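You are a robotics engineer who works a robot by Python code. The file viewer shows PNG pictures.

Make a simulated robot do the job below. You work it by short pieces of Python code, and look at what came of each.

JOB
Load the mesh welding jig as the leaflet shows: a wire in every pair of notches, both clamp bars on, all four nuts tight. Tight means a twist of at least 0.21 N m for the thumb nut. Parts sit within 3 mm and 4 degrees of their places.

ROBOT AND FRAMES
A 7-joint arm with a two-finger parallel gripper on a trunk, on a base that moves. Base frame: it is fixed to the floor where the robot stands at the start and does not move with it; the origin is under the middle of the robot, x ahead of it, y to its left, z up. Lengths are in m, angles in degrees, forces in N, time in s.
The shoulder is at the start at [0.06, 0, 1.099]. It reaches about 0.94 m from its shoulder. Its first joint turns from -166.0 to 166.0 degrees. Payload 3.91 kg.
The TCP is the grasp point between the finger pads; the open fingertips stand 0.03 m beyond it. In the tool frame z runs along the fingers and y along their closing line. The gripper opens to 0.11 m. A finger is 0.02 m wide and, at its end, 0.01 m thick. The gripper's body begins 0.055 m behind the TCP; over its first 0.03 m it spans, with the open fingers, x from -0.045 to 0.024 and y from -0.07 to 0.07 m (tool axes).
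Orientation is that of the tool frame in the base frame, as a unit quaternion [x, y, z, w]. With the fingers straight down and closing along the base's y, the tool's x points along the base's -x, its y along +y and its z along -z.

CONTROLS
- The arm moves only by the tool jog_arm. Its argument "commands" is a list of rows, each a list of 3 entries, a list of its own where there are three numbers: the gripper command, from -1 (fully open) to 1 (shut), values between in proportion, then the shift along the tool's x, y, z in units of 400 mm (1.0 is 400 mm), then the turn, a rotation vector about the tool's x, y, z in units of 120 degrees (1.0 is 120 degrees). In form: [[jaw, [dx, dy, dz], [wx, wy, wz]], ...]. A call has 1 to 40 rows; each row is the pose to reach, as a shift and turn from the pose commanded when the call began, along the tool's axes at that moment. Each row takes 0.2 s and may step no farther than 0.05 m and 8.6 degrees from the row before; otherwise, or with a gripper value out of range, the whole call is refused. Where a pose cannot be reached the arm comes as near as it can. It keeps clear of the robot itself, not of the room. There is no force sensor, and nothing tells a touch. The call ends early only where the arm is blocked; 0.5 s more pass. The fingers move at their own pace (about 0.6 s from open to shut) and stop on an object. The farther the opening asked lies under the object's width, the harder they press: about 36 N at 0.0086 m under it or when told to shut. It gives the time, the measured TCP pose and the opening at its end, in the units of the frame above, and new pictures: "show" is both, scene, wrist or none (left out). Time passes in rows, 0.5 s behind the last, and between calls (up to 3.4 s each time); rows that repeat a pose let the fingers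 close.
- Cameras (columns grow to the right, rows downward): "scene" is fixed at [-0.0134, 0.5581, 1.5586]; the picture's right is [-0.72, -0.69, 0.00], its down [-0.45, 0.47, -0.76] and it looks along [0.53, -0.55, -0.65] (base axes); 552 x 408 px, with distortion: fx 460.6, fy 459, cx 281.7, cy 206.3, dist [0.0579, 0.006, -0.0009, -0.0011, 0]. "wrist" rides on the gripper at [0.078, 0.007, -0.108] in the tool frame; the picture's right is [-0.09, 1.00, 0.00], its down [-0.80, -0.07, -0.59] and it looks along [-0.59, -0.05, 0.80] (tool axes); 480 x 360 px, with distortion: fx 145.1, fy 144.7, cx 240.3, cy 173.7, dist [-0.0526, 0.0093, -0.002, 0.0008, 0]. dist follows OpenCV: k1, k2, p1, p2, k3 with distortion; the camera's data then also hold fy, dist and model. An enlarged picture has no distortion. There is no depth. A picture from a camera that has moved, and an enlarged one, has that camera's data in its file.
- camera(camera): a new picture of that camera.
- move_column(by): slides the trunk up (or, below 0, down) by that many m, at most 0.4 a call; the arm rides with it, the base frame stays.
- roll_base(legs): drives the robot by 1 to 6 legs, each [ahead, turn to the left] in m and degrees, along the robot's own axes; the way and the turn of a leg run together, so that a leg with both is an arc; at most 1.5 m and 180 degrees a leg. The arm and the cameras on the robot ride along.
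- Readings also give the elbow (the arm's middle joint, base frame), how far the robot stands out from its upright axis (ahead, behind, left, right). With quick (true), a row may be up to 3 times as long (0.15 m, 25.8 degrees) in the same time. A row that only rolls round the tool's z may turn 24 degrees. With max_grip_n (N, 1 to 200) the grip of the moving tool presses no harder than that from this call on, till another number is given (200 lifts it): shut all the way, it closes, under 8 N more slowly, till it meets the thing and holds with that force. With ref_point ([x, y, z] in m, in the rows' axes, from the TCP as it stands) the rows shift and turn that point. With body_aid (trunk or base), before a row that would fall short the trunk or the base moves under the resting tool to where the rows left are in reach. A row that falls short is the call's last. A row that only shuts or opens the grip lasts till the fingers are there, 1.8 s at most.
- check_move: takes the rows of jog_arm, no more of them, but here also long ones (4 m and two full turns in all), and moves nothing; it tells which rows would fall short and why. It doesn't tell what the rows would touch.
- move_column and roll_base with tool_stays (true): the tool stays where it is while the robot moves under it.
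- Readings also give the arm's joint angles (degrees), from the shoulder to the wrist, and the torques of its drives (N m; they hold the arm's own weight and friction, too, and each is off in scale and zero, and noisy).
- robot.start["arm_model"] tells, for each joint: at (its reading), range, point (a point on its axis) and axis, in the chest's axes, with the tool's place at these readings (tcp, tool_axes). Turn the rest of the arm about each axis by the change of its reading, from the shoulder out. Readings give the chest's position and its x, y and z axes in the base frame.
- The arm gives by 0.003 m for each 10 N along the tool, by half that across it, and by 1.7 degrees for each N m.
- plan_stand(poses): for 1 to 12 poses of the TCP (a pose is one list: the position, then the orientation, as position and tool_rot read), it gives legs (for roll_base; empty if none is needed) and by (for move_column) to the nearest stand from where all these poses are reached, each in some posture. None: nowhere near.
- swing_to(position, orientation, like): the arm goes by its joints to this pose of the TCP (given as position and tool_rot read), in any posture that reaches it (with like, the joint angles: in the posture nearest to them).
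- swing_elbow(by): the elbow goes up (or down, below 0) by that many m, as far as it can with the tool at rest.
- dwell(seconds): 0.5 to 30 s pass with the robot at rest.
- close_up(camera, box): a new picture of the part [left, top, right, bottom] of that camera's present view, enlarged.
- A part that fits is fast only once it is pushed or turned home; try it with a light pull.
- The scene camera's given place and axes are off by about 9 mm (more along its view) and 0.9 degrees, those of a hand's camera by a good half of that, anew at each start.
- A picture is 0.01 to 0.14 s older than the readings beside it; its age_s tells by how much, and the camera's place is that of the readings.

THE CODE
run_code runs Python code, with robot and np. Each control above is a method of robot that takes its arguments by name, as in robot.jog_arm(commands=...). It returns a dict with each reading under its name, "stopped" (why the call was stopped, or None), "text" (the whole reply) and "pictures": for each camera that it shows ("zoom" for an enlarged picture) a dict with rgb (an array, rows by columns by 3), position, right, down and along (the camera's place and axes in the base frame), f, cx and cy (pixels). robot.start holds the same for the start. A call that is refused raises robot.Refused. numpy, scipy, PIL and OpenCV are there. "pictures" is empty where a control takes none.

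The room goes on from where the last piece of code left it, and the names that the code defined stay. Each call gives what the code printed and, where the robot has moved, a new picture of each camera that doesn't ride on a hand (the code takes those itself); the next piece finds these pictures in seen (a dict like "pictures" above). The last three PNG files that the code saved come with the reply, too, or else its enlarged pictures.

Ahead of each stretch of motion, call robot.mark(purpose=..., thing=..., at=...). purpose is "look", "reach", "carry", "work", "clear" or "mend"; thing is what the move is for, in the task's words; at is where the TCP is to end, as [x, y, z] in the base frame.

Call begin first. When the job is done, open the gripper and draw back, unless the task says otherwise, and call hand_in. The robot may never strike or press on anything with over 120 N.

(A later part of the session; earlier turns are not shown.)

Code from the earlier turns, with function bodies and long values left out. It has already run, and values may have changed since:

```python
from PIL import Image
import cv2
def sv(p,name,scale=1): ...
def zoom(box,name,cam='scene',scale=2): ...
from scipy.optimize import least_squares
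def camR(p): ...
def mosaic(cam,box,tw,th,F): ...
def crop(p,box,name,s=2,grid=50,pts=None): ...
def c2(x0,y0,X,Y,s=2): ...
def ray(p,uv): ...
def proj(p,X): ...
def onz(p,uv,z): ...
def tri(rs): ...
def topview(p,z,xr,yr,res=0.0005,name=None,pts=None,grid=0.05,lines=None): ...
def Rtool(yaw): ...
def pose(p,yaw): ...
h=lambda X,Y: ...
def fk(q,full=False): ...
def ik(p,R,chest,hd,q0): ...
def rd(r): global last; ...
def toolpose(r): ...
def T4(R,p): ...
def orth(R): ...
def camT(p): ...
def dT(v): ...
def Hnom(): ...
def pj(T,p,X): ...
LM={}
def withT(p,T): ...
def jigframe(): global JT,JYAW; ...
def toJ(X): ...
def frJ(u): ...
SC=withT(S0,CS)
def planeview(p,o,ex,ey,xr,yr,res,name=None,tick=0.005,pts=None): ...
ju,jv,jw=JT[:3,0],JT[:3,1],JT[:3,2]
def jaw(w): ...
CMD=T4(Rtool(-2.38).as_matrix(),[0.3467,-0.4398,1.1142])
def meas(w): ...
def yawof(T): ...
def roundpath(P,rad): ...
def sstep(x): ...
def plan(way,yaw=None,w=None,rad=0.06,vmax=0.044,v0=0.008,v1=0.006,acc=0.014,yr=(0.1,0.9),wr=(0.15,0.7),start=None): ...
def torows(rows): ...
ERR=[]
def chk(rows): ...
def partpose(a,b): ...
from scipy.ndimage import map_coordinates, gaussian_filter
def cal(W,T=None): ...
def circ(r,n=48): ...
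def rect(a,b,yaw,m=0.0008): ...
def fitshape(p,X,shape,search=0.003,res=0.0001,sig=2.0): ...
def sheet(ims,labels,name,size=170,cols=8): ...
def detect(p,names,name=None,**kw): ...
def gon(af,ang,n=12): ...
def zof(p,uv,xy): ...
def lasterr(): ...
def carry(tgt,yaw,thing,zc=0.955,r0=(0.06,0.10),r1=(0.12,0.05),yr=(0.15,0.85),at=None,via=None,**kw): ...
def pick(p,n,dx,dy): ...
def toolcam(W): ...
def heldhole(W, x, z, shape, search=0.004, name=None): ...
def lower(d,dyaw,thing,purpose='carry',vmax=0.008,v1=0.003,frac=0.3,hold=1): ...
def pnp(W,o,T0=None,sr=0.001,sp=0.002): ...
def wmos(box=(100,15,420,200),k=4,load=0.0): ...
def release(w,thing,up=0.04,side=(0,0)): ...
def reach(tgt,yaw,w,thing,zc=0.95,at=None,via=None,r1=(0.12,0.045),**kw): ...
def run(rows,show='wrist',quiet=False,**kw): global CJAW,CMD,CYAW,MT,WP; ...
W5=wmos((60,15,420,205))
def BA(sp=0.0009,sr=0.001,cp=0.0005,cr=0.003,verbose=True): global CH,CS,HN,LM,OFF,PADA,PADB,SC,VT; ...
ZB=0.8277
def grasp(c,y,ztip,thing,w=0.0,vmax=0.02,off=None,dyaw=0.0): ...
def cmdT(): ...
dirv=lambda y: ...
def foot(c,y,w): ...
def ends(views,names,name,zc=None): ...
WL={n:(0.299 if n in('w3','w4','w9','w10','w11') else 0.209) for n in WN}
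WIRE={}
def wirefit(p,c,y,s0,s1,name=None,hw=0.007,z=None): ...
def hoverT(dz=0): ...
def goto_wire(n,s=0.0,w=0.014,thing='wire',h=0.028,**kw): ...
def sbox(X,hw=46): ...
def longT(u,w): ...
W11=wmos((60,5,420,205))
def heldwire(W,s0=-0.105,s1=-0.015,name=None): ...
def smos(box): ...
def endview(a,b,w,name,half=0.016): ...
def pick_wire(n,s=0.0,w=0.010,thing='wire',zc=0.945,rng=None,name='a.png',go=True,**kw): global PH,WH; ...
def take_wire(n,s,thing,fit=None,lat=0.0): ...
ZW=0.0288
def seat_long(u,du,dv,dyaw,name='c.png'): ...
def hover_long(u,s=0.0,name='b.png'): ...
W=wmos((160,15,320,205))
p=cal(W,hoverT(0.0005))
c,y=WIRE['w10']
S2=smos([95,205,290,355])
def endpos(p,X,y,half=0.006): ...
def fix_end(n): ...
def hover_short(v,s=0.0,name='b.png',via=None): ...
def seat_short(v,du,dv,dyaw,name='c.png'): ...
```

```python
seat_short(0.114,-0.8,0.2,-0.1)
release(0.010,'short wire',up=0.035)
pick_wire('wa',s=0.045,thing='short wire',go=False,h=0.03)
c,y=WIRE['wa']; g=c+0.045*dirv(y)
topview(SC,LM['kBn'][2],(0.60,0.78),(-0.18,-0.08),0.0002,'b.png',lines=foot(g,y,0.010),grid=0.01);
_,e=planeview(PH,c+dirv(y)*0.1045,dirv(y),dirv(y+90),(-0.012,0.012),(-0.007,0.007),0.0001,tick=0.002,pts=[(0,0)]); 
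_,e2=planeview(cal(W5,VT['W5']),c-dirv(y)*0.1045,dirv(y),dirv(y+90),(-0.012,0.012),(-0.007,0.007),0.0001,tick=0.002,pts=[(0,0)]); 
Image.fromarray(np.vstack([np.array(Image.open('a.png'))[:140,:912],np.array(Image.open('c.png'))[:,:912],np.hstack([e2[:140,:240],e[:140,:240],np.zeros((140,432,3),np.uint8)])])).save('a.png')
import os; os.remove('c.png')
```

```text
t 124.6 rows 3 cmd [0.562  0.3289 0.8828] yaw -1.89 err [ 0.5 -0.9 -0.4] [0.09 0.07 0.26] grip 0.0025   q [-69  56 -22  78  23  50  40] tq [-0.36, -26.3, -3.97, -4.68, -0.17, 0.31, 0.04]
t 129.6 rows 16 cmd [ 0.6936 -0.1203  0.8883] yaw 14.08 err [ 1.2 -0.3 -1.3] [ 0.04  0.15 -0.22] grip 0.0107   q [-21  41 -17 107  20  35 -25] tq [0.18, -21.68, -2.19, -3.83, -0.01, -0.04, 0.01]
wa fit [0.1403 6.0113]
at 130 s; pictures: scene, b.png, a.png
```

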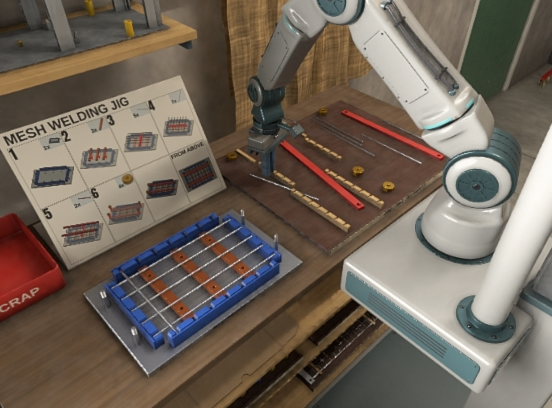

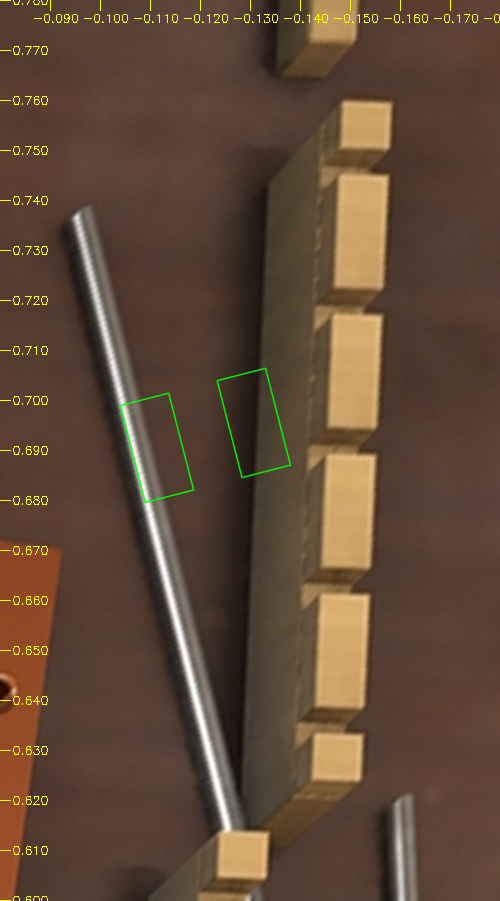

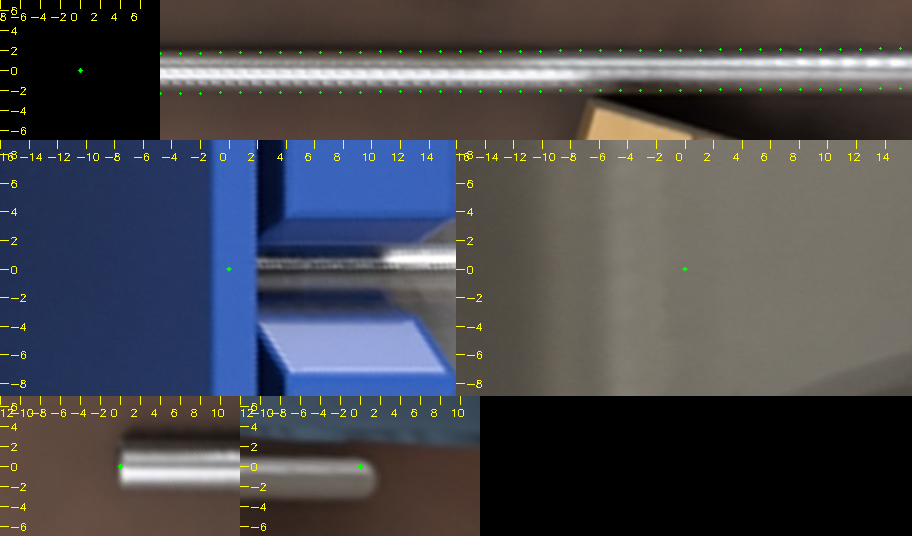

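```python
c,y=WIRE['wa']; WIRE['wa']=[c-0.0002*dirv(y+90),14.05]
take_wire('wa',0.045,'short wire')
def hover_short(v,s=0.0,name='b.png',via=None,r0=(0.05,0.10)):
    carry(frJ([s-0.0005,v,0.038+ZW])-OFF+[0,0.0003,0],JYAW-0.1,'short wire',zc=0.945,r0=r0,r1=(0.08,0.04),yr=(0.15,0.8),at=frJ([s,v,0.022+ZW]),via=via)
    a=endview((-0.1045,v),(0.1045,v),0.038,None)
    z=mosaic('wrist',[175,0,295,165],120,90,580.); p=cal(z,hoverT()); ims=[]
    e=-0.1045 if s<0.01 else -0.05
    for w in(0.038,0.029):
        _,b=planeview(p,frJ([e,v,w]),ju,jv,(-0.016,0.016),(-0.009,0.009),0.00007,pts=[(0,0),(-0.006,-0.005),(-0.006,0.005),(0.01,-0.005),(0.01,0.005)][:1 if w>0.03 else 5],tick=0.002); ims.append(b[:256,:456])
    Image.fromarray(np.vstack([a,np.hstack(ims)])).save(name)
hover_short(0.076,0.045,r0=(0.04,0.08))
```

```text
t 130.9 rows 5 cmd [ 0.6936 -0.1204  0.8591] yaw 14.05 err [ 1.9 -1.7 -1.5] [ 0.11  0.01 -0.14] grip 0.0026   q [-21  44 -17 107  23  32 -27] tq [-0.46, -22.05, -2.68, -3.31, -0.1, 0.18, 0.12]
t 135.0 rows 18 cmd [0.6061 0.2894 0.8989] yaw -1.89 err [ 1.3 -0.  -1.2] [-0.26 -0.12 -0.11] grip 0.0026   q [-64  54 -22  79  23  51  36] tq [-0.48, -26.39, -3.87, -5.04, 0.0, -0.07, 0.07]
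at 135 s; pictures: scene, b.png
```

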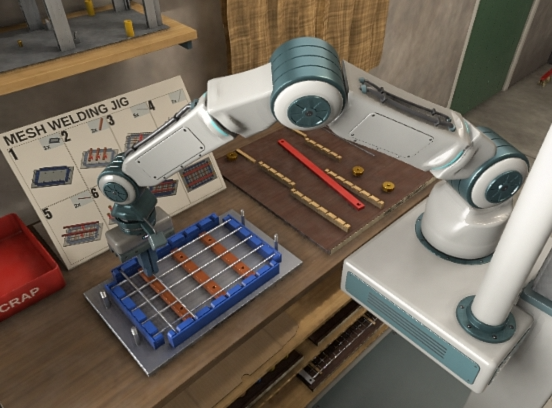

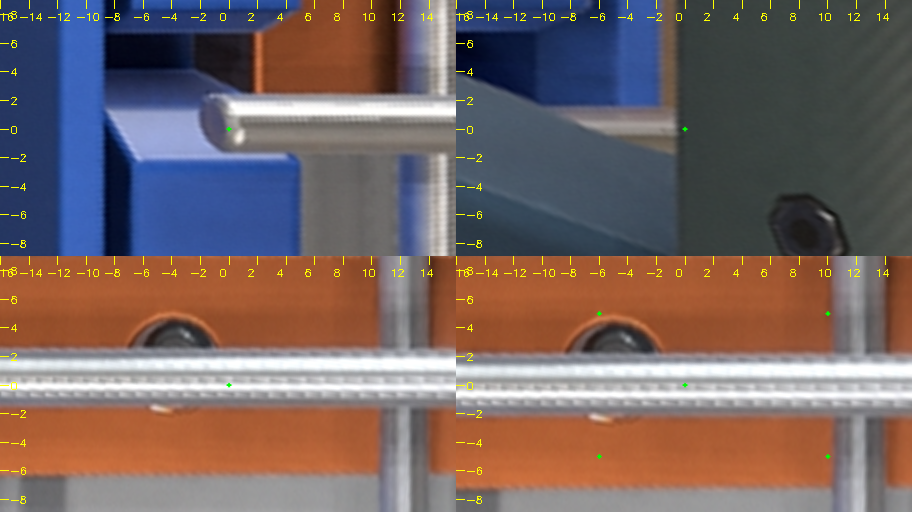

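```python
seat_short(0.076,0.2,0.0,0.2)
release(0.010,'short wire',up=0.035)
WIRE['w8'][0]=WIRE['w8'][0]+[0,-0.0005,0]
pick_wire('w8',thing='short wire',go=False); fix_end('w8'); take_wire('w8',0.0,'short wire'); hover_short(0.038)
```

```text
t 135.8 rows 3 cmd [0.6063 0.2894 0.8828] yaw -1.69 err [ 0.1 -1.  -0.5] [-0.33  0.12 -0.3 ] grip 0.0026   q [-64  55 -22  79  23  50  35] tq [0.01, -26.82, -3.84, -4.9, -0.03, -0.09, 0.06]
t 142.1 rows 22 cmd [ 0.5566 -0.4819  0.8863] yaw -1.74 err [-0.8 -2.6 -1.4] [-0.04 -0.07 -0.26] grip 0.0106   q [ 21  40 -23 111  27  33 -63] tq [-0.85, -21.21, -2.79, -3.6, -0.01, -0.09, 0.08]
w8 fit [ 0.9702 -3.237 ]
end 0.2
t 143.4 rows 5 cmd [ 0.5569 -0.4809  0.8591] yaw -1.93 err [ 0.3 -1.5 -0.7] [-0.04  0.    0.06] grip 0.0024   q [ 23  44 -20 111  29  30 -64] tq [-0.04, -21.71, -3.13, -3.41, -0.05, -0.01, 0.05]
t 148.7 rows 24 cmd [0.5599 0.2529 0.8989] yaw -1.89 err [ 0.3 -0.7  0.1] [-0.02  0.02  0.01] grip 0.0024   q [-67  47 -22  94  24  44  34] tq [0.17, -23.56, -3.43, -4.68, 0.03, -0.07, 0.05]
at 149 s; pictures: scene, c.png, a.png, b.png
```

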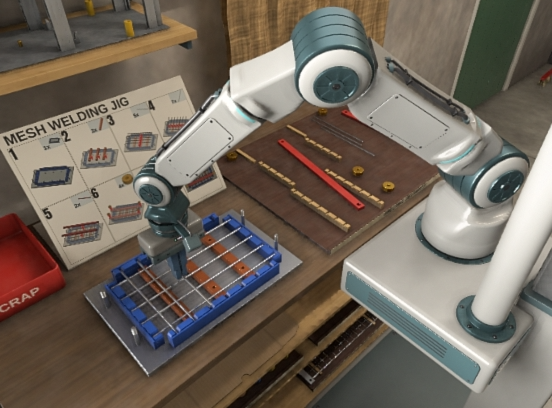

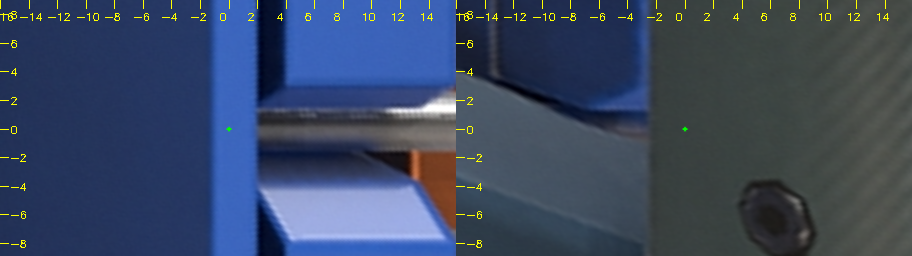

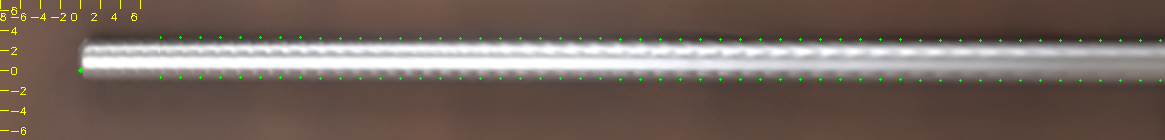

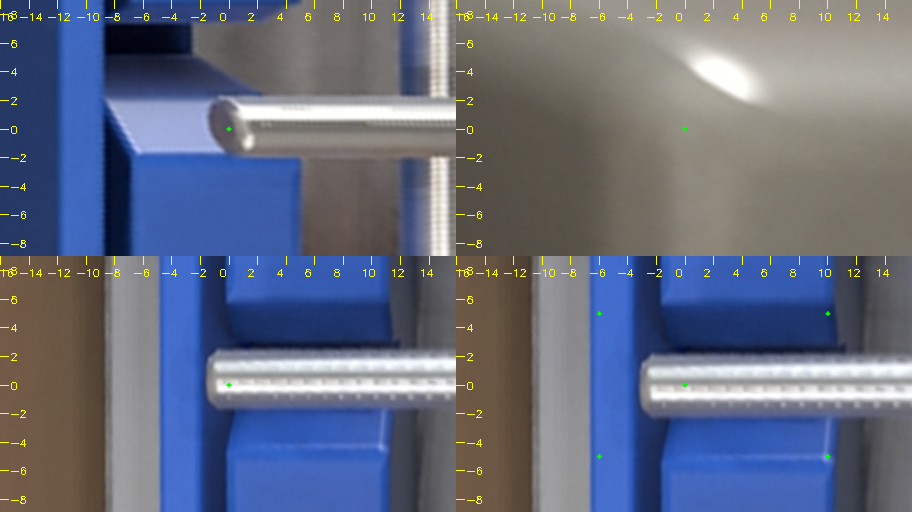

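```python
seat_short(0.038,0.3,-0.1,0.05)
release(0.010,'short wire',up=0.035)
pick_wire('w12',thing='short wire',go=False); fix_end('w12'); take_wire('w12',0.0,'short wire'); hover_short(0.0)
```

```text
t 149.5 rows 3 cmd [0.5602 0.2528 0.8828] yaw -1.84 err [-1.3 -1.4 -1.5] [-0.06 -0.06  0.04] grip 0.0024   q [-67  48 -22  94  24  42  33] tq [-0.05, -24.59, -4.04, -3.93, -0.11, 0.23, 0.14]
t 156.0 rows 24 cmd [ 0.5641 -0.5939  0.8863] yaw -2.48 err [-1.2 -1.1 -0.8] [0.2  0.05 0.18] grip 0.0104   q [ 31  50 -24  92  27  44 -67] tq [-0.47, -24.42, -4.44, -4.29, -0.09, -0.05, 0.13]
w12 fit [ 0.1535 -1.846 ]
end -0.1
t 157.5 rows 5 cmd [ 0.564  -0.5938  0.8591] yaw -2.58 err [ 0.6 -2.3 -0.4] [ 0.14 -0.02 -0.21] grip 0.0026   q [ 32  52 -23  92  28  42 -67] tq [-0.31, -24.48, -3.87, -4.1, -0.08, 0.0, 0.1]
t 163.1 rows 25 cmd [0.5587 0.2149 0.8989] yaw -1.89 err [ 0.6 -0.5 -1.1] [-0.3  -0.05  0.04] grip 0.0026   q [-66  44 -22 101  23  40  30] tq [0.18, -22.58, -3.24, -4.64, -0.02, 0.07, 0.02]
at 163 s; pictures: scene, c.png, a.png, b.png
```

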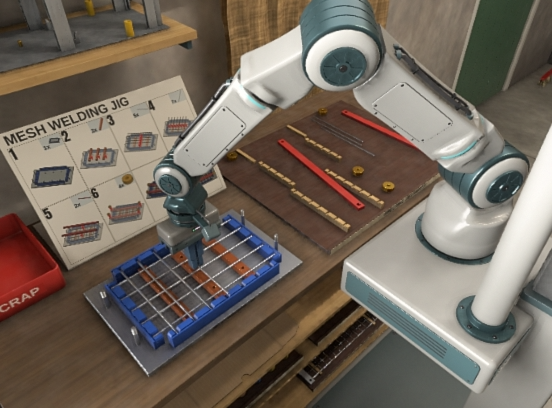

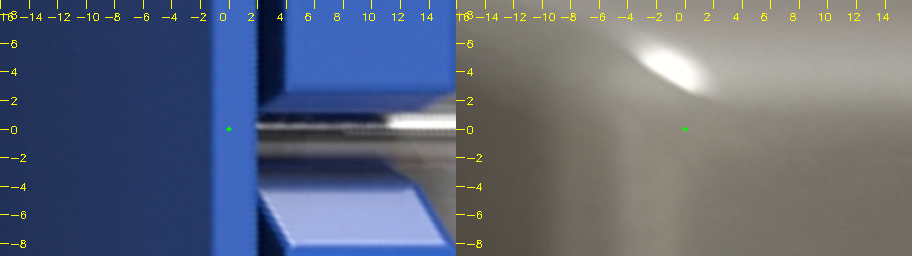

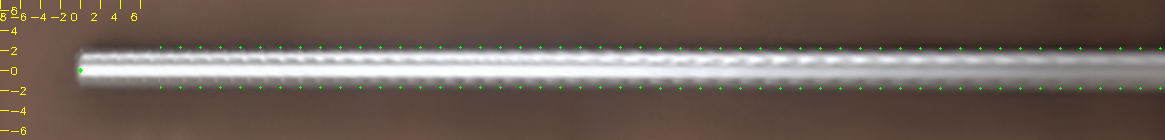

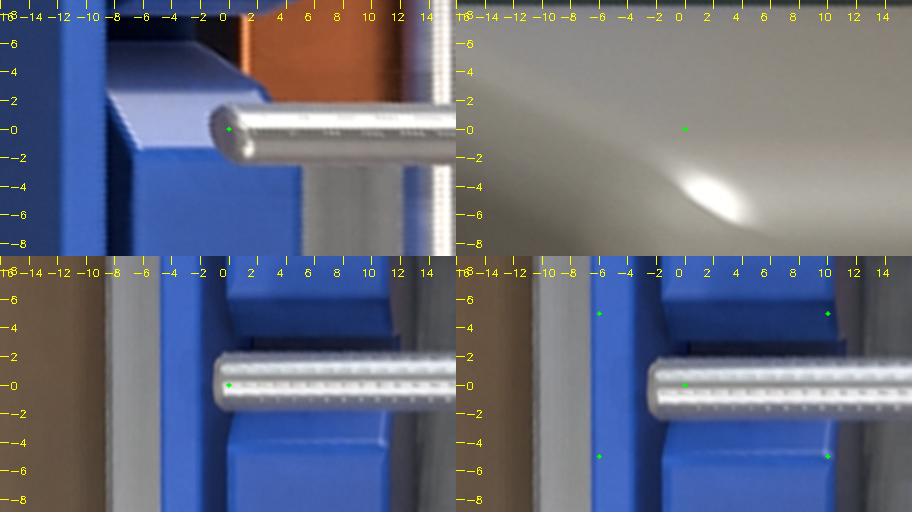

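```python
seat_short(0.0,0.1,0.2,0.0)
release(0.010,'short wire',up=0.035)
WIRE['w7'][0]=WIRE['w7'][0]+[0,-0.0015,0]
pick_wire('w7',thing='short wire',go=False); fix_end('w7')
c6,y6,fit,_=wirefit(PH,*WIRE['w6'],-0.09,-0.02,hw=0.006); c5,y5,fit5,_=wirefit(PH,*WIRE['w5'],-0.04,0.04,hw=0.006)
gap=(c6-WIRE['w7'][0])@dirv(y6+90); print('gap',gap,fit*1000,fit5*1000,(c5-c6)@dirv(y6+90)); assert gap>0.0172
take_wire('w7',0.0,'short wire',lat=-0.001); hover_short(-0.038,via=[[0.60,-0.02,0.95]])
```

```text
t 164.0 rows 3 cmd [0.5588 0.2151 0.8828] yaw -1.89 err [ 1.1 -0.9 -1. ] [-0.27  0.03 -0.19] grip 0.0026   q [-65  45 -21 101  24  38  30] tq [0.02, -23.5, -3.27, -4.05, -0.03, -0.04, 0.0]
t 170.0 rows 21 cmd [ 0.7383 -0.46    0.8863] yaw -2.51 err [ 0.5 -3.  -1.2] [0.13 0.   0.06] grip 0.0105   q [ 13  55 -23  79  24  51 -42] tq [-0.07, -25.9, -3.8, -5.44, -0.07, -0.03, 0.03]
w7 fit [ 1.9572 -2.1162]
end -0.7
gap 0.017896788991903077 [ 0.0993 -6.6236] [ 0.6467 -2.5592] 0.015059092979341344
t 171.3 rows 5 cmd [ 0.7376 -0.459   0.8591] yaw -2.63 err [-0.4 -1.3 -1.5] [ 0.07  0.02 -0.07] grip 0.0024   q [ 13  58 -22  79  25  48 -42] tq [-0.39, -26.21, -3.4, -4.87, -0.09, 0.05, 0.01]
t 176.2 rows 22 cmd [0.5575 0.1769 0.8989] yaw -1.89 err [-1.7 -1.1 -0.1] [ 0.16  0.17 -0.05] grip 0.0024   q [-63  41 -22 107  25  37  26] tq [-0.37, -21.14, -2.86, -4.08, 0.0, -0.07, 0.05]
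at 176 s; pictures: scene, c.png, a.png, b.png
```

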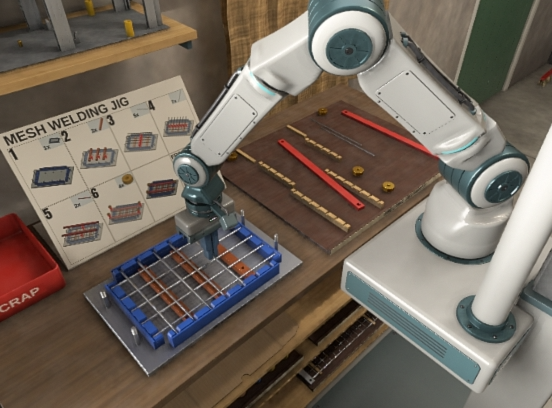

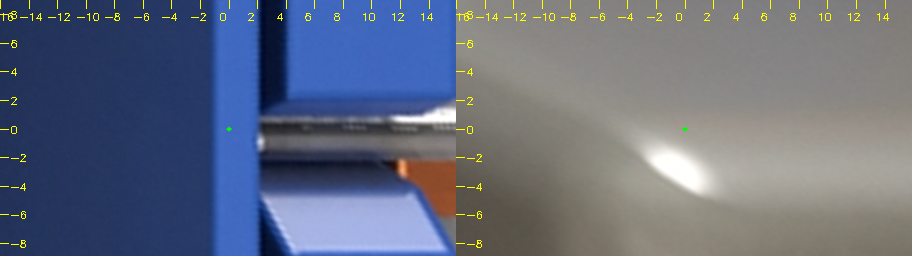

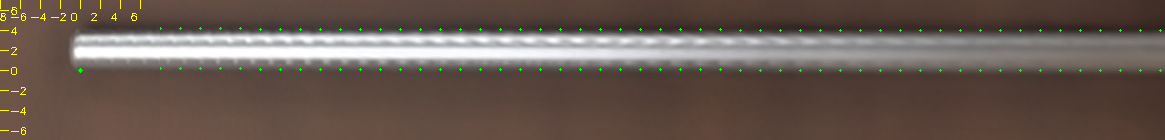

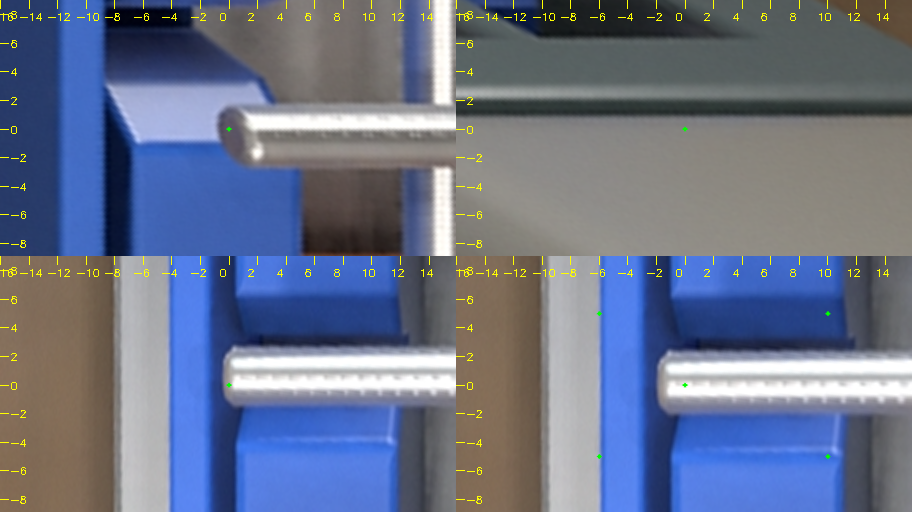

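```python
seat_short(-0.038,-0.2,0.1,0.0)
release(0.010,'short wire',up=0.035)
WIRE['w5'][1]=-2.55; WIRE['w6'][1]=-2.55
goto_wire('w5',-0.06,0.010,'short wire',zc=0.945)
WH=wmos((160,45,320,205)); PH=cal(WH,hoverT()); c0,y0=WIRE['w5']
c,y,fit,vis=wirefit(PH,c0,y0,-0.10,-0.05,'a.png'); print(fit*1000); lat=fit[0]+fit[1]*-0.075; assert abs(lat)<0.002
WIRE['w5']=[c0+lat*dirv(y0+90),y0]; fix_end('w5')
take_wire('w5',-0.06,'short wire'); hover_short(-0.076,-0.06)
```

```text
t 177.1 rows 3 cmd [0.5574 0.177  0.8828] yaw -1.89 err [-0.8 -0.1 -0.7] [0.08 0.13 0.06] grip 0.0024   q [-62  43 -21 107  25  35  25] tq [-0.71, -22.63, -3.6, -3.69, -0.1, 0.0, 0.13]
t 182.7 rows 19 cmd [ 0.6119 -0.4199  0.8863] yaw -2.55 err [-1.3 -2.9 -1.8] [-0.1  -0.14  0.16] grip 0.0107   q [ 12  41 -22 110  27  34 -52] tq [-0.14, -21.75, -3.41, -3.64, -0.04, -0.01, 0.04]
[ 0.3774 -2.1087]
end -0.3
t 184.1 rows 5 cmd [ 0.6116 -0.4193  0.8591] yaw -2.55 err [-0.5 -1.1 -0.8] [-0.09 -0.13  0.24] grip 0.0023   q [ 13  44 -20 110  28  31 -53] tq [-0.46, -21.32, -3.36, -3.4, -0.15, 0.15, 0.12]
t 188.6 rows 20 cmd [0.4964 0.1408 0.8989] yaw -1.89 err [-1.1 -2.8 -1.3] [ 0.02  0.05 -0.14] grip 0.0023   q [-66  34 -21 121  25  29  25] tq [-0.47, -19.09, -2.62, -3.18, -0.13, -0.09, 0.05]
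at 189 s; pictures: scene, c.png, a.png, b.png
```

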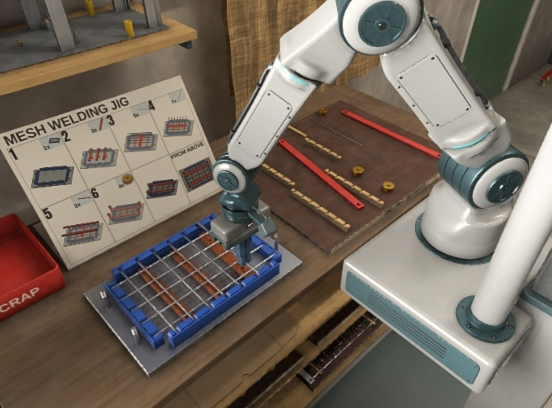

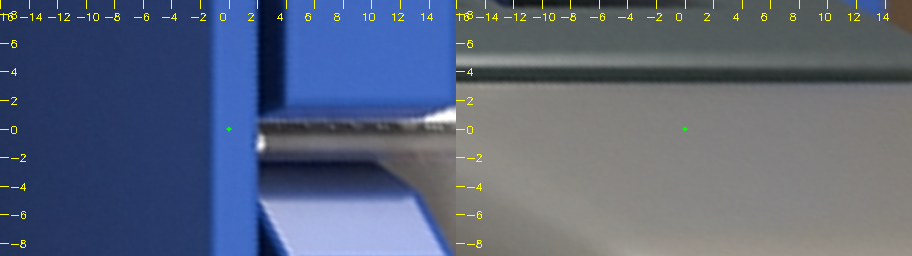

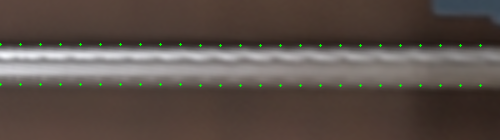

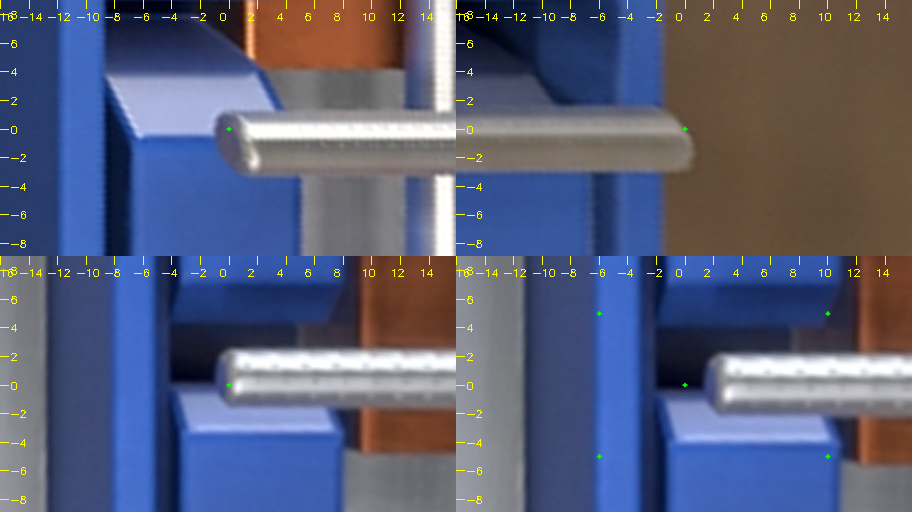

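```python
seat_short(-0.076,0.0,1.0,0.0)
release(0.010,'short wire',up=0.035)
pick_wire('w6',thing='short wire',go=False); fix_end('w6'); take_wire('w6',0.0,'short wire')
v=-0.114
carry(frJ([-0.0005,v,0.038+ZW])-OFF+[0,0.0005,0],JYAW-0.1,'short wire',zc=0.95,r0=(0.05,0.10),r1=(0.05,0.04),yr=(0.15,0.8),at=frJ([0,v,0.022+ZW]),via=[[0.585,-0.04,0.955]])
a=endview((-0.1045,v),(0.1045,v),0.038,None)
z=mosaic('wrist',[175,0,295,165],120,90,580.); p=cal(z,hoverT()); ims=[]
for w in(0.038,0.029):
    _,b=planeview(p,frJ([-0.1045,v,w]),ju,jv,(-0.016,0.016),(-0.009,0.009),0.00007,pts=[(0,0),(-0.006,-0.005),(-0.006,0.005),(0.01,-0.005),(0.01,0.005)][:1 if w>0.03 else 5],tick=0.002); ims.append(b[:256,:456])
Image.fromarray(np.vstack([a,np.hstack(ims)])).save('b.png')
```

```text
t 189.5 rows 3 cmd [0.4964 0.1418 0.8828] yaw -1.89 err [-0.2 -2.9 -1.1] [ 0.11 -0.07 -0.04] grip 0.0023   q [-65  36 -20 121  26  27  24] tq [-0.35, -19.61, -2.21, -2.84, -0.01, 0.15, 0.03]
t 195.1 rows 19 cmd [ 0.7314 -0.4399  0.8863] yaw -2.55 err [-0.6 -2.5 -0.8] [ 0.06 -0.06 -0.25] grip 0.0105   q [ 10  53 -23  84  25  48 -41] tq [-0.51, -26.05, -4.25, -4.8, -0.05, -0.09, 0.09]
w6 fit [-0.2235 -1.6784]
end 0.2
t 196.4 rows 5 cmd [ 0.7316 -0.4401  0.8591] yaw -2.65 err [-0.7 -0.4  0.1] [-0.08 -0.09 -0.11] grip 0.0024   q [ 11  56 -22  83  25  46 -42] tq [-0.36, -24.14, -3.52, -4.26, -0.06, 0.0, 0.09]
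t 201.0 rows 21 cmd [0.5552 0.1011 0.8989] yaw -1.89 err [-0.4 -0.8 -1.6] [0.06 0.03 0.02] grip 0.0024   q [-57  36 -21 118  24  31  18] tq [-0.14, -20.38, -2.45, -3.73, -0.07, 0.05, 0.04]
at 201 s; pictures: scene, c.png, a.png, b.png
```

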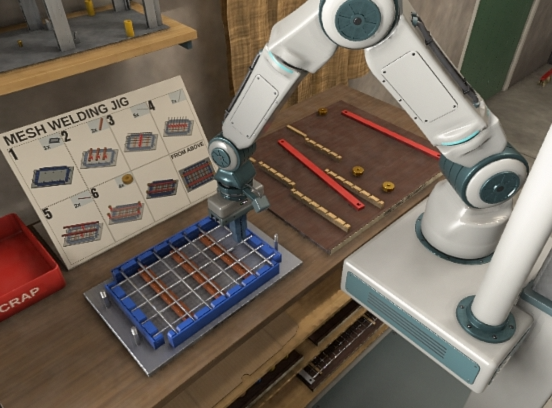

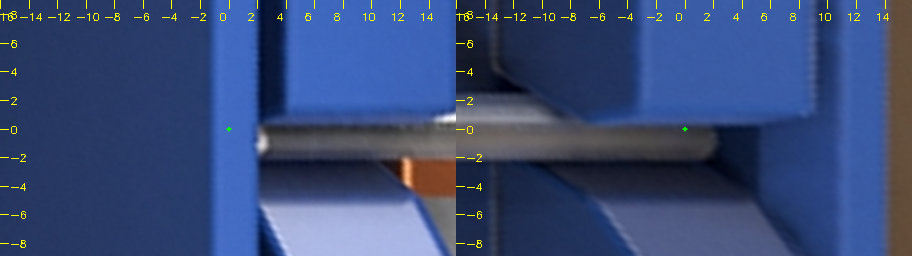

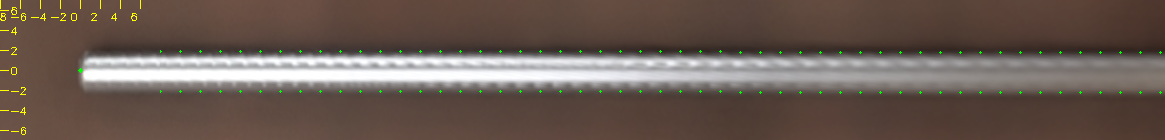

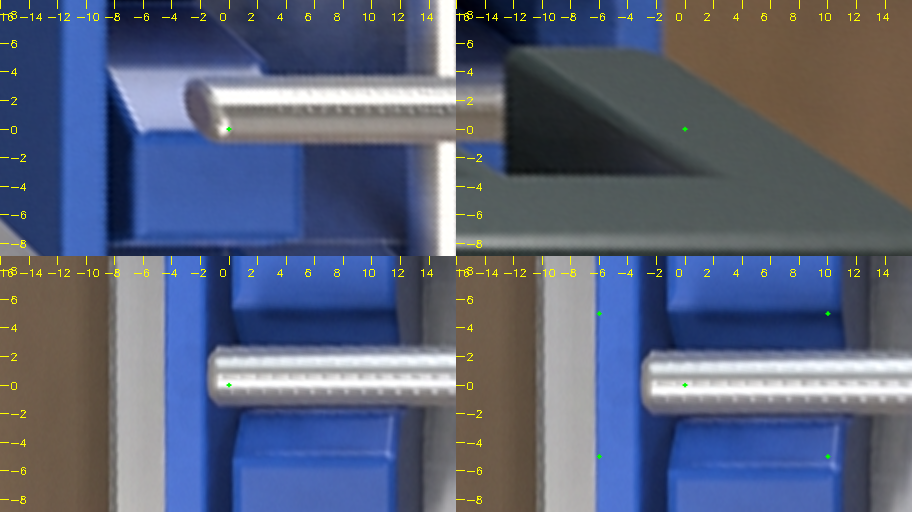

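```python
seat_short(-0.114,0.9,-0.9,0.0,name=None)
release(0.010,'short wire',up=0.035)
c,y=partpose('r1N','r1F'); g=c+0.003*dirv(y); print(c,y)
reach(np.r_[g[:2],0.895]-OFF,y,0.030,'clamp bar',zc=0.945,at=np.r_[g[:2],0.861])
S3=smos([95,205,290,355]); sv(S3,'a.png',1)
ims=[]
for v in np.arange(3,-4,-1)*0.038:
    row=[]
    for u in(-0.1,0.1):
        _,b=planeview(S3,frJ([u,v,0.022]),ju,jv,(-0.016,0.016),(-0.007,0.007),0.00012,pts=[(np.sign(u)*0.0045,0)],tick=0); row.append(b[:116,:266])
    ims.append(np.hstack(row))
Image.fromarray(np.vstack(ims)).save('b.png')
W12=wmos((100,15,420,205)); p12=cal(W12,hoverT()); 
topview(p12,LM['kCf'][2],(0.56,0.70),(-0.30,-0.19),0.0002,'c.png',lines=foot(g,y,0.030),grid=0.01);
```

```text
t 202.0 rows 3 cmd [0.5561 0.1002 0.8828] yaw -1.89 err [-0.5 -1.2 -1.9] [0.08 0.01 0.01] grip 0.0024   q [-55  38 -20 118  26  29  17] tq [0.21, -18.94, -2.34, -3.48, -0.01, 0.02, 0.01]
[ 0.6276 -0.2417  0.8383] -12.034376609677958
t 206.8 rows 15 cmd [ 0.631  -0.2413  0.8956] yaw -12.03 err [ 0.3 -0.6  0.6] [ 0.2  -0.13 -0.03] grip 0.0296   q [-12  36 -24 119  28  30 -23] tq [-0.36, -19.62, -2.93, -3.12, -0.09, 0.03, 0.11]
at 207 s; pictures: scene, a.png, b.png, c.png
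```

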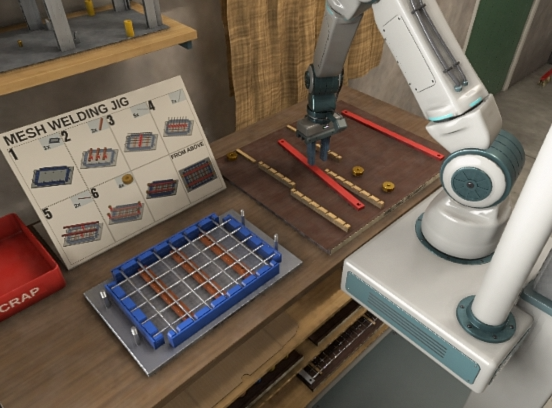

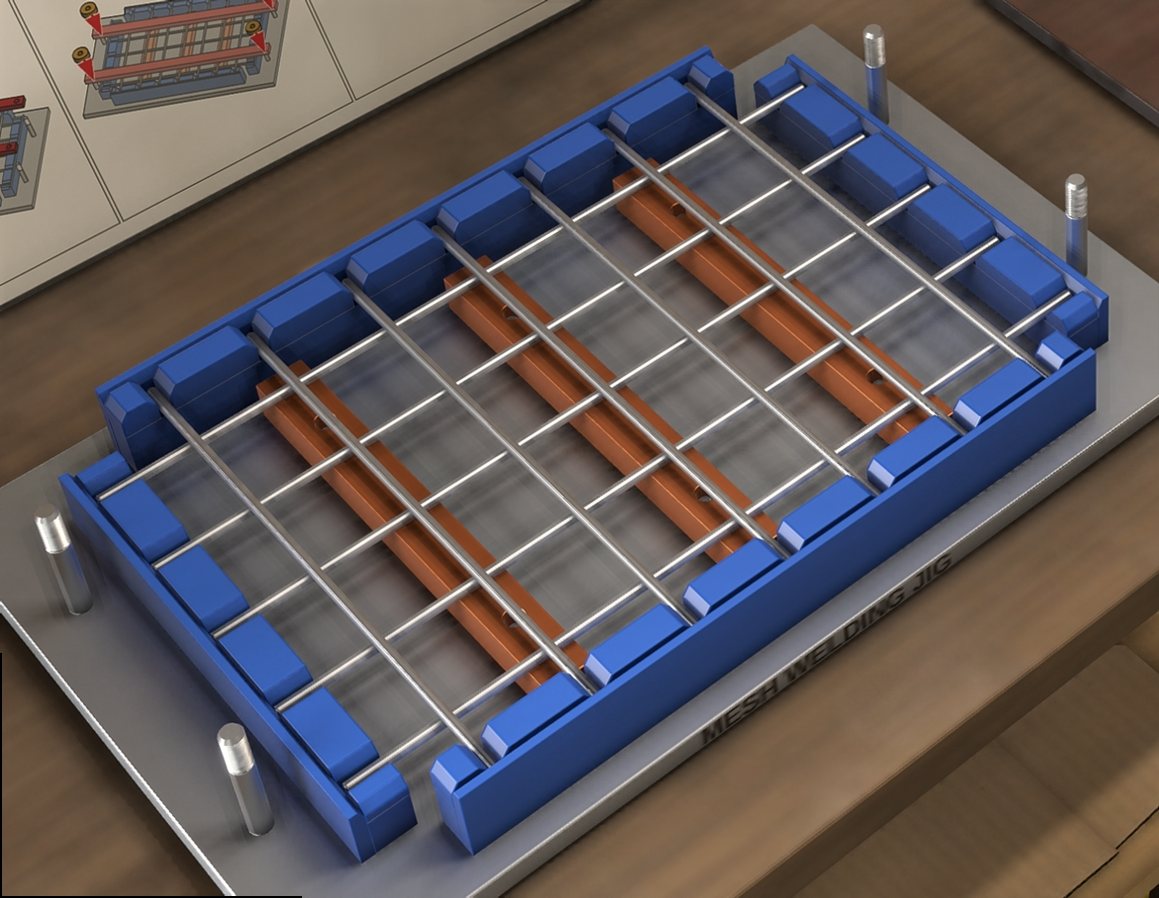

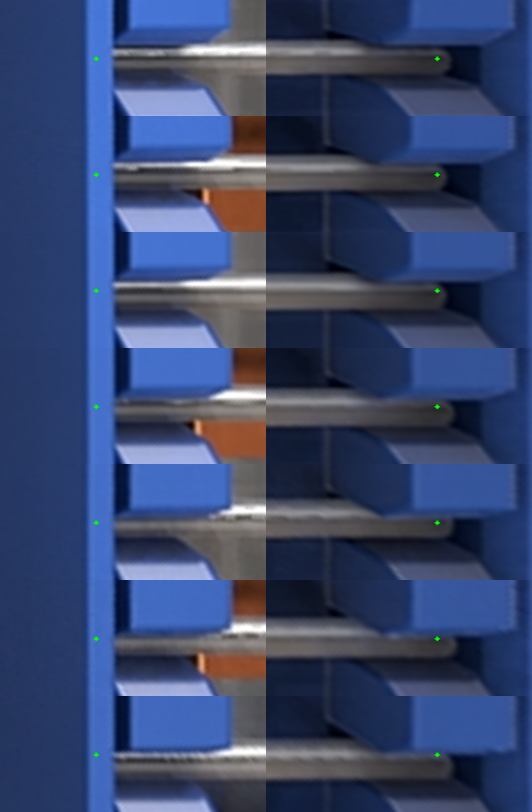

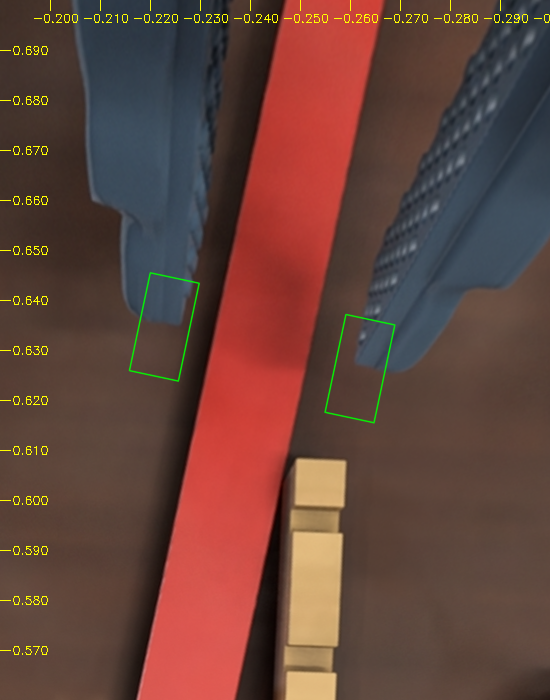

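```python
def edgefit(p,o,ex,ey,s0,s1,t0,hw=0.003,res=0.0001):
    """strongest edge near the line o+s*ex+t0*ey; gives offset at s=0 and slope"""
    a,_=planeview(p,np.asarray(o)+t0*np.asarray(ey),ex,ey,(s0,s1),(-hw,hw),res,tick=0)
    f=np.sqrt(a.astype(np.float32)+4); f=f/np.linalg.norm(f,axis=2,keepdims=True)*8+f*0.25
    g=np.linalg.norm(gaussian_filter(f,(1.5,8,0),order=(1,0,0)),axis=2); ts=hw-np.arange(a.shape[0])*res
    ks=np.arange(10,a.shape[1]-10,20); Tt=ts[np.argmax(g[:,ks],0)]; S=s0+ks*res
    fit=least_squares(lambda v:(v[0]+v[1]*S-Tt)/0.0001,[np.median(Tt),0],loss='cauchy',x_scale=[1e-4,1e-3]).x
    return t0+fit[0],fit[1],float(np.mean(np.abs(fit[0]+fit[1]*S-Tt)<0.0002))
def barfit(p,c,y,z,s0=-0.11,s1=-0.02):
    o=np.r_[c[:2],z]; a=edgefit(p,o,dirv(y),dirv(y+90),s0,s1,0.01); b=edgefit(p,o,dirv(y),dirv(y+90),s0,s1,-0.01); print(a,b); return (a[0]+b[0])/2,(a[1]+b[1])/2
lat,sl=barfit(p12,c,y,LM['r1N'][2]); print(lat*1000,np.degrees(sl)); assert abs(lat)<0.0015
r=grasp(g+lat*dirv(y+90),y+np.degrees(sl)*0.5,ZB+0.003,'clamp bar'); assert 0.016<r['grip_width']<0.022
ZRB=0.0324
r=carry(frJ([0.057,0.003,0.061+ZRB])-OFF+[0.0003,0.0003,0.001],JYAW+90.2,'clamp bar',zc=0.975,r0=(0.06,0.08),r1=(0.08,0.04),yr=(0.17,0.82),at=frJ([0.057,0.003,0.024+ZRB]),vmax=0.036)
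W13=wmos((60,5,420,205),load=5.7); p13=cal(W13,hoverT(-0.001)); sv(W13,'a.png',0.7)
```

```text
(np.float64(0.01015896408276865), np.float64(0.0013676143697912634), 1.0) (np.float64(-0.010015438608892768), np.float64(0.0019332812828686055), 0.8409090909090909)
0.0717627369379416 0.09456369475524591
t 208.4 rows 5 cmd [ 0.631  -0.2412  0.8613] yaw -11.99 err [-1.8 -2.  -1.9] [ 0.17 -0.09 -0.13] grip 0.0194   q [ -9  40 -20 119  31  26 -25] tq [-0.13, -19.81, -2.53, -3.05, -0.09, 0.0, 0.04]
t 213.9 rows 25 cmd [0.6166 0.2161 0.9265] yaw 88.41 err [ 0.7  1.  -0.5] [-0.26 -0.09 -0.28] grip 0.0194   q [-46  43  -1  91   1  46 -46] tq [-0.01, -25.63, 0.18, -5.54, -0.06, -0.04, 0.01]
at 214 s; pictures: scene, a.png
```

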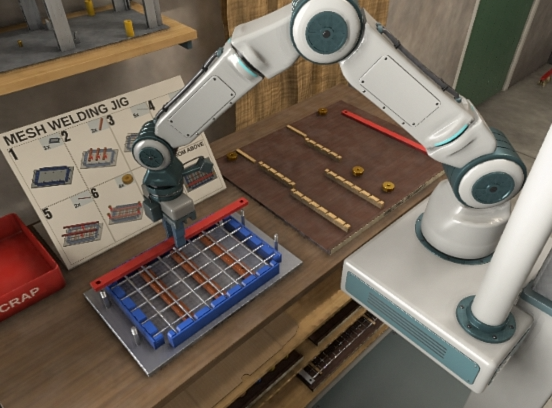

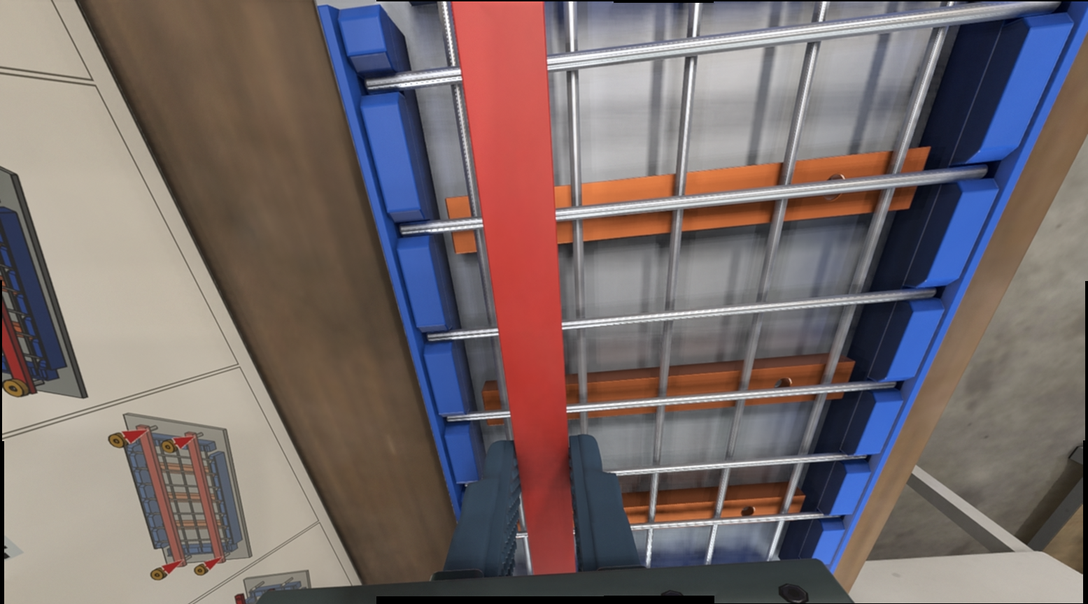

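```python
def jigwalls(W,T,ranges):
    p=cal(W,T); out=[]
    for sgn,(a,b) in zip((1,-1),ranges):
        out.append(edgefit(p,frJ([0,0,0.029]),jv,ju,a,b,sgn*0.1107,hw=0.002))
    return out
print('S0 walls',[edgefit(SC,frJ([0,0,0.029]),jv,ju,-0.12,0.12,s*0.1107,hw=0.002) for s in(1,-1)])
print('W11 walls',jigwalls(W11,VT['W11'],((-0.10,0.0),(-0.03,0.08))))
T13=hoverT(-0.001); print('now',jigwalls(W13,T13,((-0.12,0.0),(-0.08,0.08))))
def barcheck(u,W,T,name='a.png'):
    ztop=toJ((T@[0,0,ZRB-0.01,1])[:3])[2]; print('bar top w',ztop)
    p=cal(W,T); e=[edgefit(p,frJ([u,0,ztop]),jv,ju,-0.10,-0.025,s*0.01) for s in(1,-1)]; print('bar edges',np.array(e)*1000)
    ims=[];ls=[]
    for s in(1,-1):
        X=frJ([u,s*0.1707,ztop]); zz=withT(robot.close_up(camera='scene',box=sbox(X,22))['pictures']['zoom'],CS)
        Y,off,vis,_=fitshape(zz,X,circ(0.0048),search=0.004); d=toJ(Y)-toJ(X); o,dd=ray(zz,proj(zz,X)); dj=JT[:3,:3].T@dd
        print('hole',s,'seen off u,v',np.round(d[:2]*1000,2),'per mm of height',np.round(-dj[:2]/dj[2],2)); ims.append(vis); ls.append(str(s))
        ims.append(zz['rgb'][:,70:480]); ls.append('')
    sheet(ims,ls,name,size=280)
barcheck(0.057,W13,T13)
```

```text
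S0 walls [(np.float64(0.11193190891240026), np.float64(-0.005030693599485369), 0.8403361344537815), (np.float64(-0.1101911810782648), np.float64(-0.0020115529457123346), 1.0)]
W11 walls [(np.float64(0.11139494294158254), np.float64(-0.0018135580169686527), 1.0), (np.float64(-0.11180343642537736), np.float64(-0.004201372070059075), 0.8148148148148148)]
now [(np.float64(0.11097380473093191), np.float64(0.0004306236884073265), 1.0), (np.float64(-0.11079446911075096), np.float64(-0.0026945431196657614), 1.0)]
bar top w 0.07100025650067843
bar edges [[  10.1525   -3.1227 1000.    ]
 [  -9.8264   -3.5149 1000.    ]]
hole 1 seen off u,v [1.28 0.54] per mm of height [ 0.96 -0.22]
hole -1 seen off u,v [ 2.54 -1.12] per mm of height [ 0.96 -0.73]
at 214 s; pictures: a.png
```

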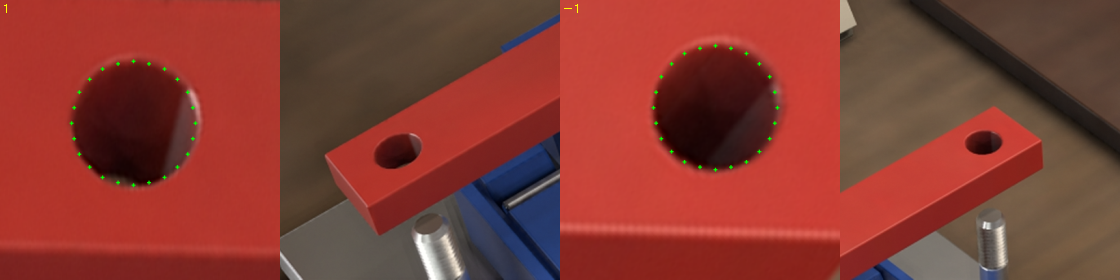

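```python
lower(JT[:3,:3]@np.array([0.0,-0.0006,-0.021]),-0.2,'clamp bar',frac=0.3,vmax=0.006)
def studviews(u,w,name='a.png'):
    ims=[]
    for s in(1,-1):
        zz=robot.close_up(camera='scene',box=sbox(frJ([u,s*0.1707,w]),18))['pictures']['zoom']; ims.append(zz['rgb'][:,70:480])
    sheet(ims,['left','right'],name,size=400)
studviews(0.057,0.045)
```

```text
t 215.1 rows 4 cmd [0.6166 0.2155 0.9055] yaw 88.21 err [-0.1 -0.  -1.8] [-0.22 -0.08 -0.06] grip 0.0194   q [-46  45  -1  91   1  43 -46] tq [-0.55, -25.89, -0.31, -5.46, -0.09, -0.06, 0.11]
at 215 s; pictures: scene, a.png
```

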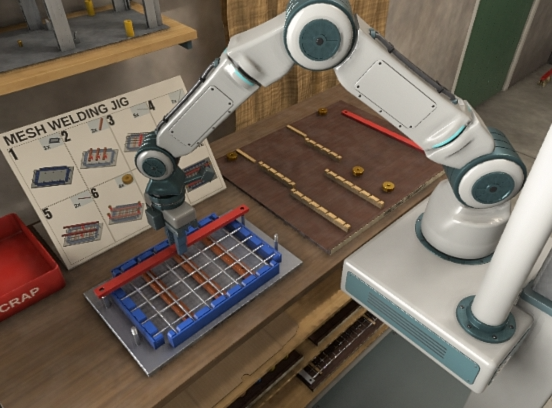

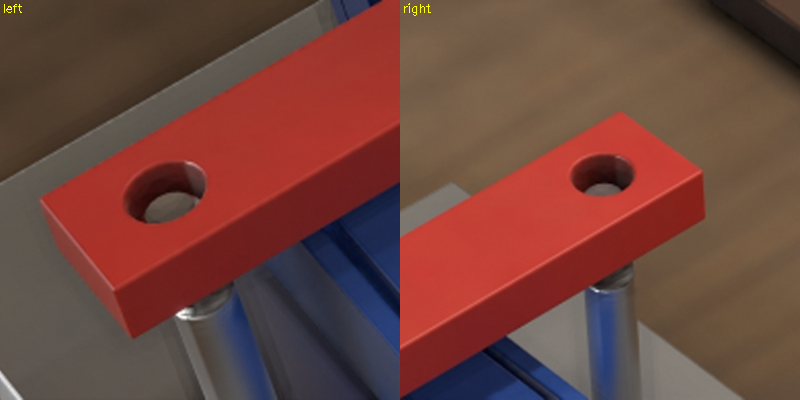

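```python
lower(np.array([0,0,-0.0185]),0,'clamp bar',vmax=0.007)
studviews(0.057,0.036); assert abs(ERR[-1][2][2])<0.004
release(0.030,'clamp bar',up=0.035)
c,y=partpose('r2N','r2F'); print(c,y,np.linalg.norm(LM['r2N']-LM['r2F']))
reach(np.r_[c[:2],0.895]-OFF,y,0.030,'clamp bar',zc=0.955,at=np.r_[c[:2],0.861])
W14=wmos((100,15,420,205)); p14=cal(W14,hoverT()); lat,sl=barfit(p14,c,y,LM['r2N'][2]); print(lat*1000,np.degrees(sl))
ims=[]
for s in(1,-1):
    X=frJ([0.057,s*0.1707,0.034]); zz=withT(robot.close_up(camera='scene',box=sbox(X,22))['pictures']['zoom'],CS)
    _,b=planeview(zz,X,-jv,ju,(-0.02,0.02),(-0.016,0.016),0.0001,pts=[(0,0),(-s*0.012,0.01),(-s*0.012,-0.01)],tick=0.005); ims.append(b[:320,:400])
Image.fromarray(np.hstack(ims)).save('b.png')
```

```text
t 215.9 rows 3 cmd [0.6166 0.2155 0.887 ] yaw 88.21 err [1.2 0.3 1.1] [-0.19 -0.01 -0.03] grip 0.0194   q [-46  47  -2  91   2  42 -47] tq [-0.71, -23.73, -0.25, -5.0, -0.13, 0.06, 0.15]
[ 0.603  -0.5422  0.8384] -2.0589839138594535 0.3415520660107206
t 222.6 rows 23 cmd [ 0.6034 -0.5412  0.8956] yaw -2.06 err [-0.6 -1.  -0.5] [-0.03  0.    0.19] grip 0.0302   q [ 23  47 -25  95  26  44 -61] tq [-0.52, -23.28, -3.97, -4.69, -0.13, -0.05, 0.12]
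(np.float64(0.010106303242935143), np.float64(0.0001450760845596836), 0.9772727272727273) (np.float64(-0.01026365160630694), np.float64(-0.0017867875797686723), 1.0)
-0.0786741816858989 -0.047031569926793464
at 223 s; pictures: scene, a.png, b.png
```

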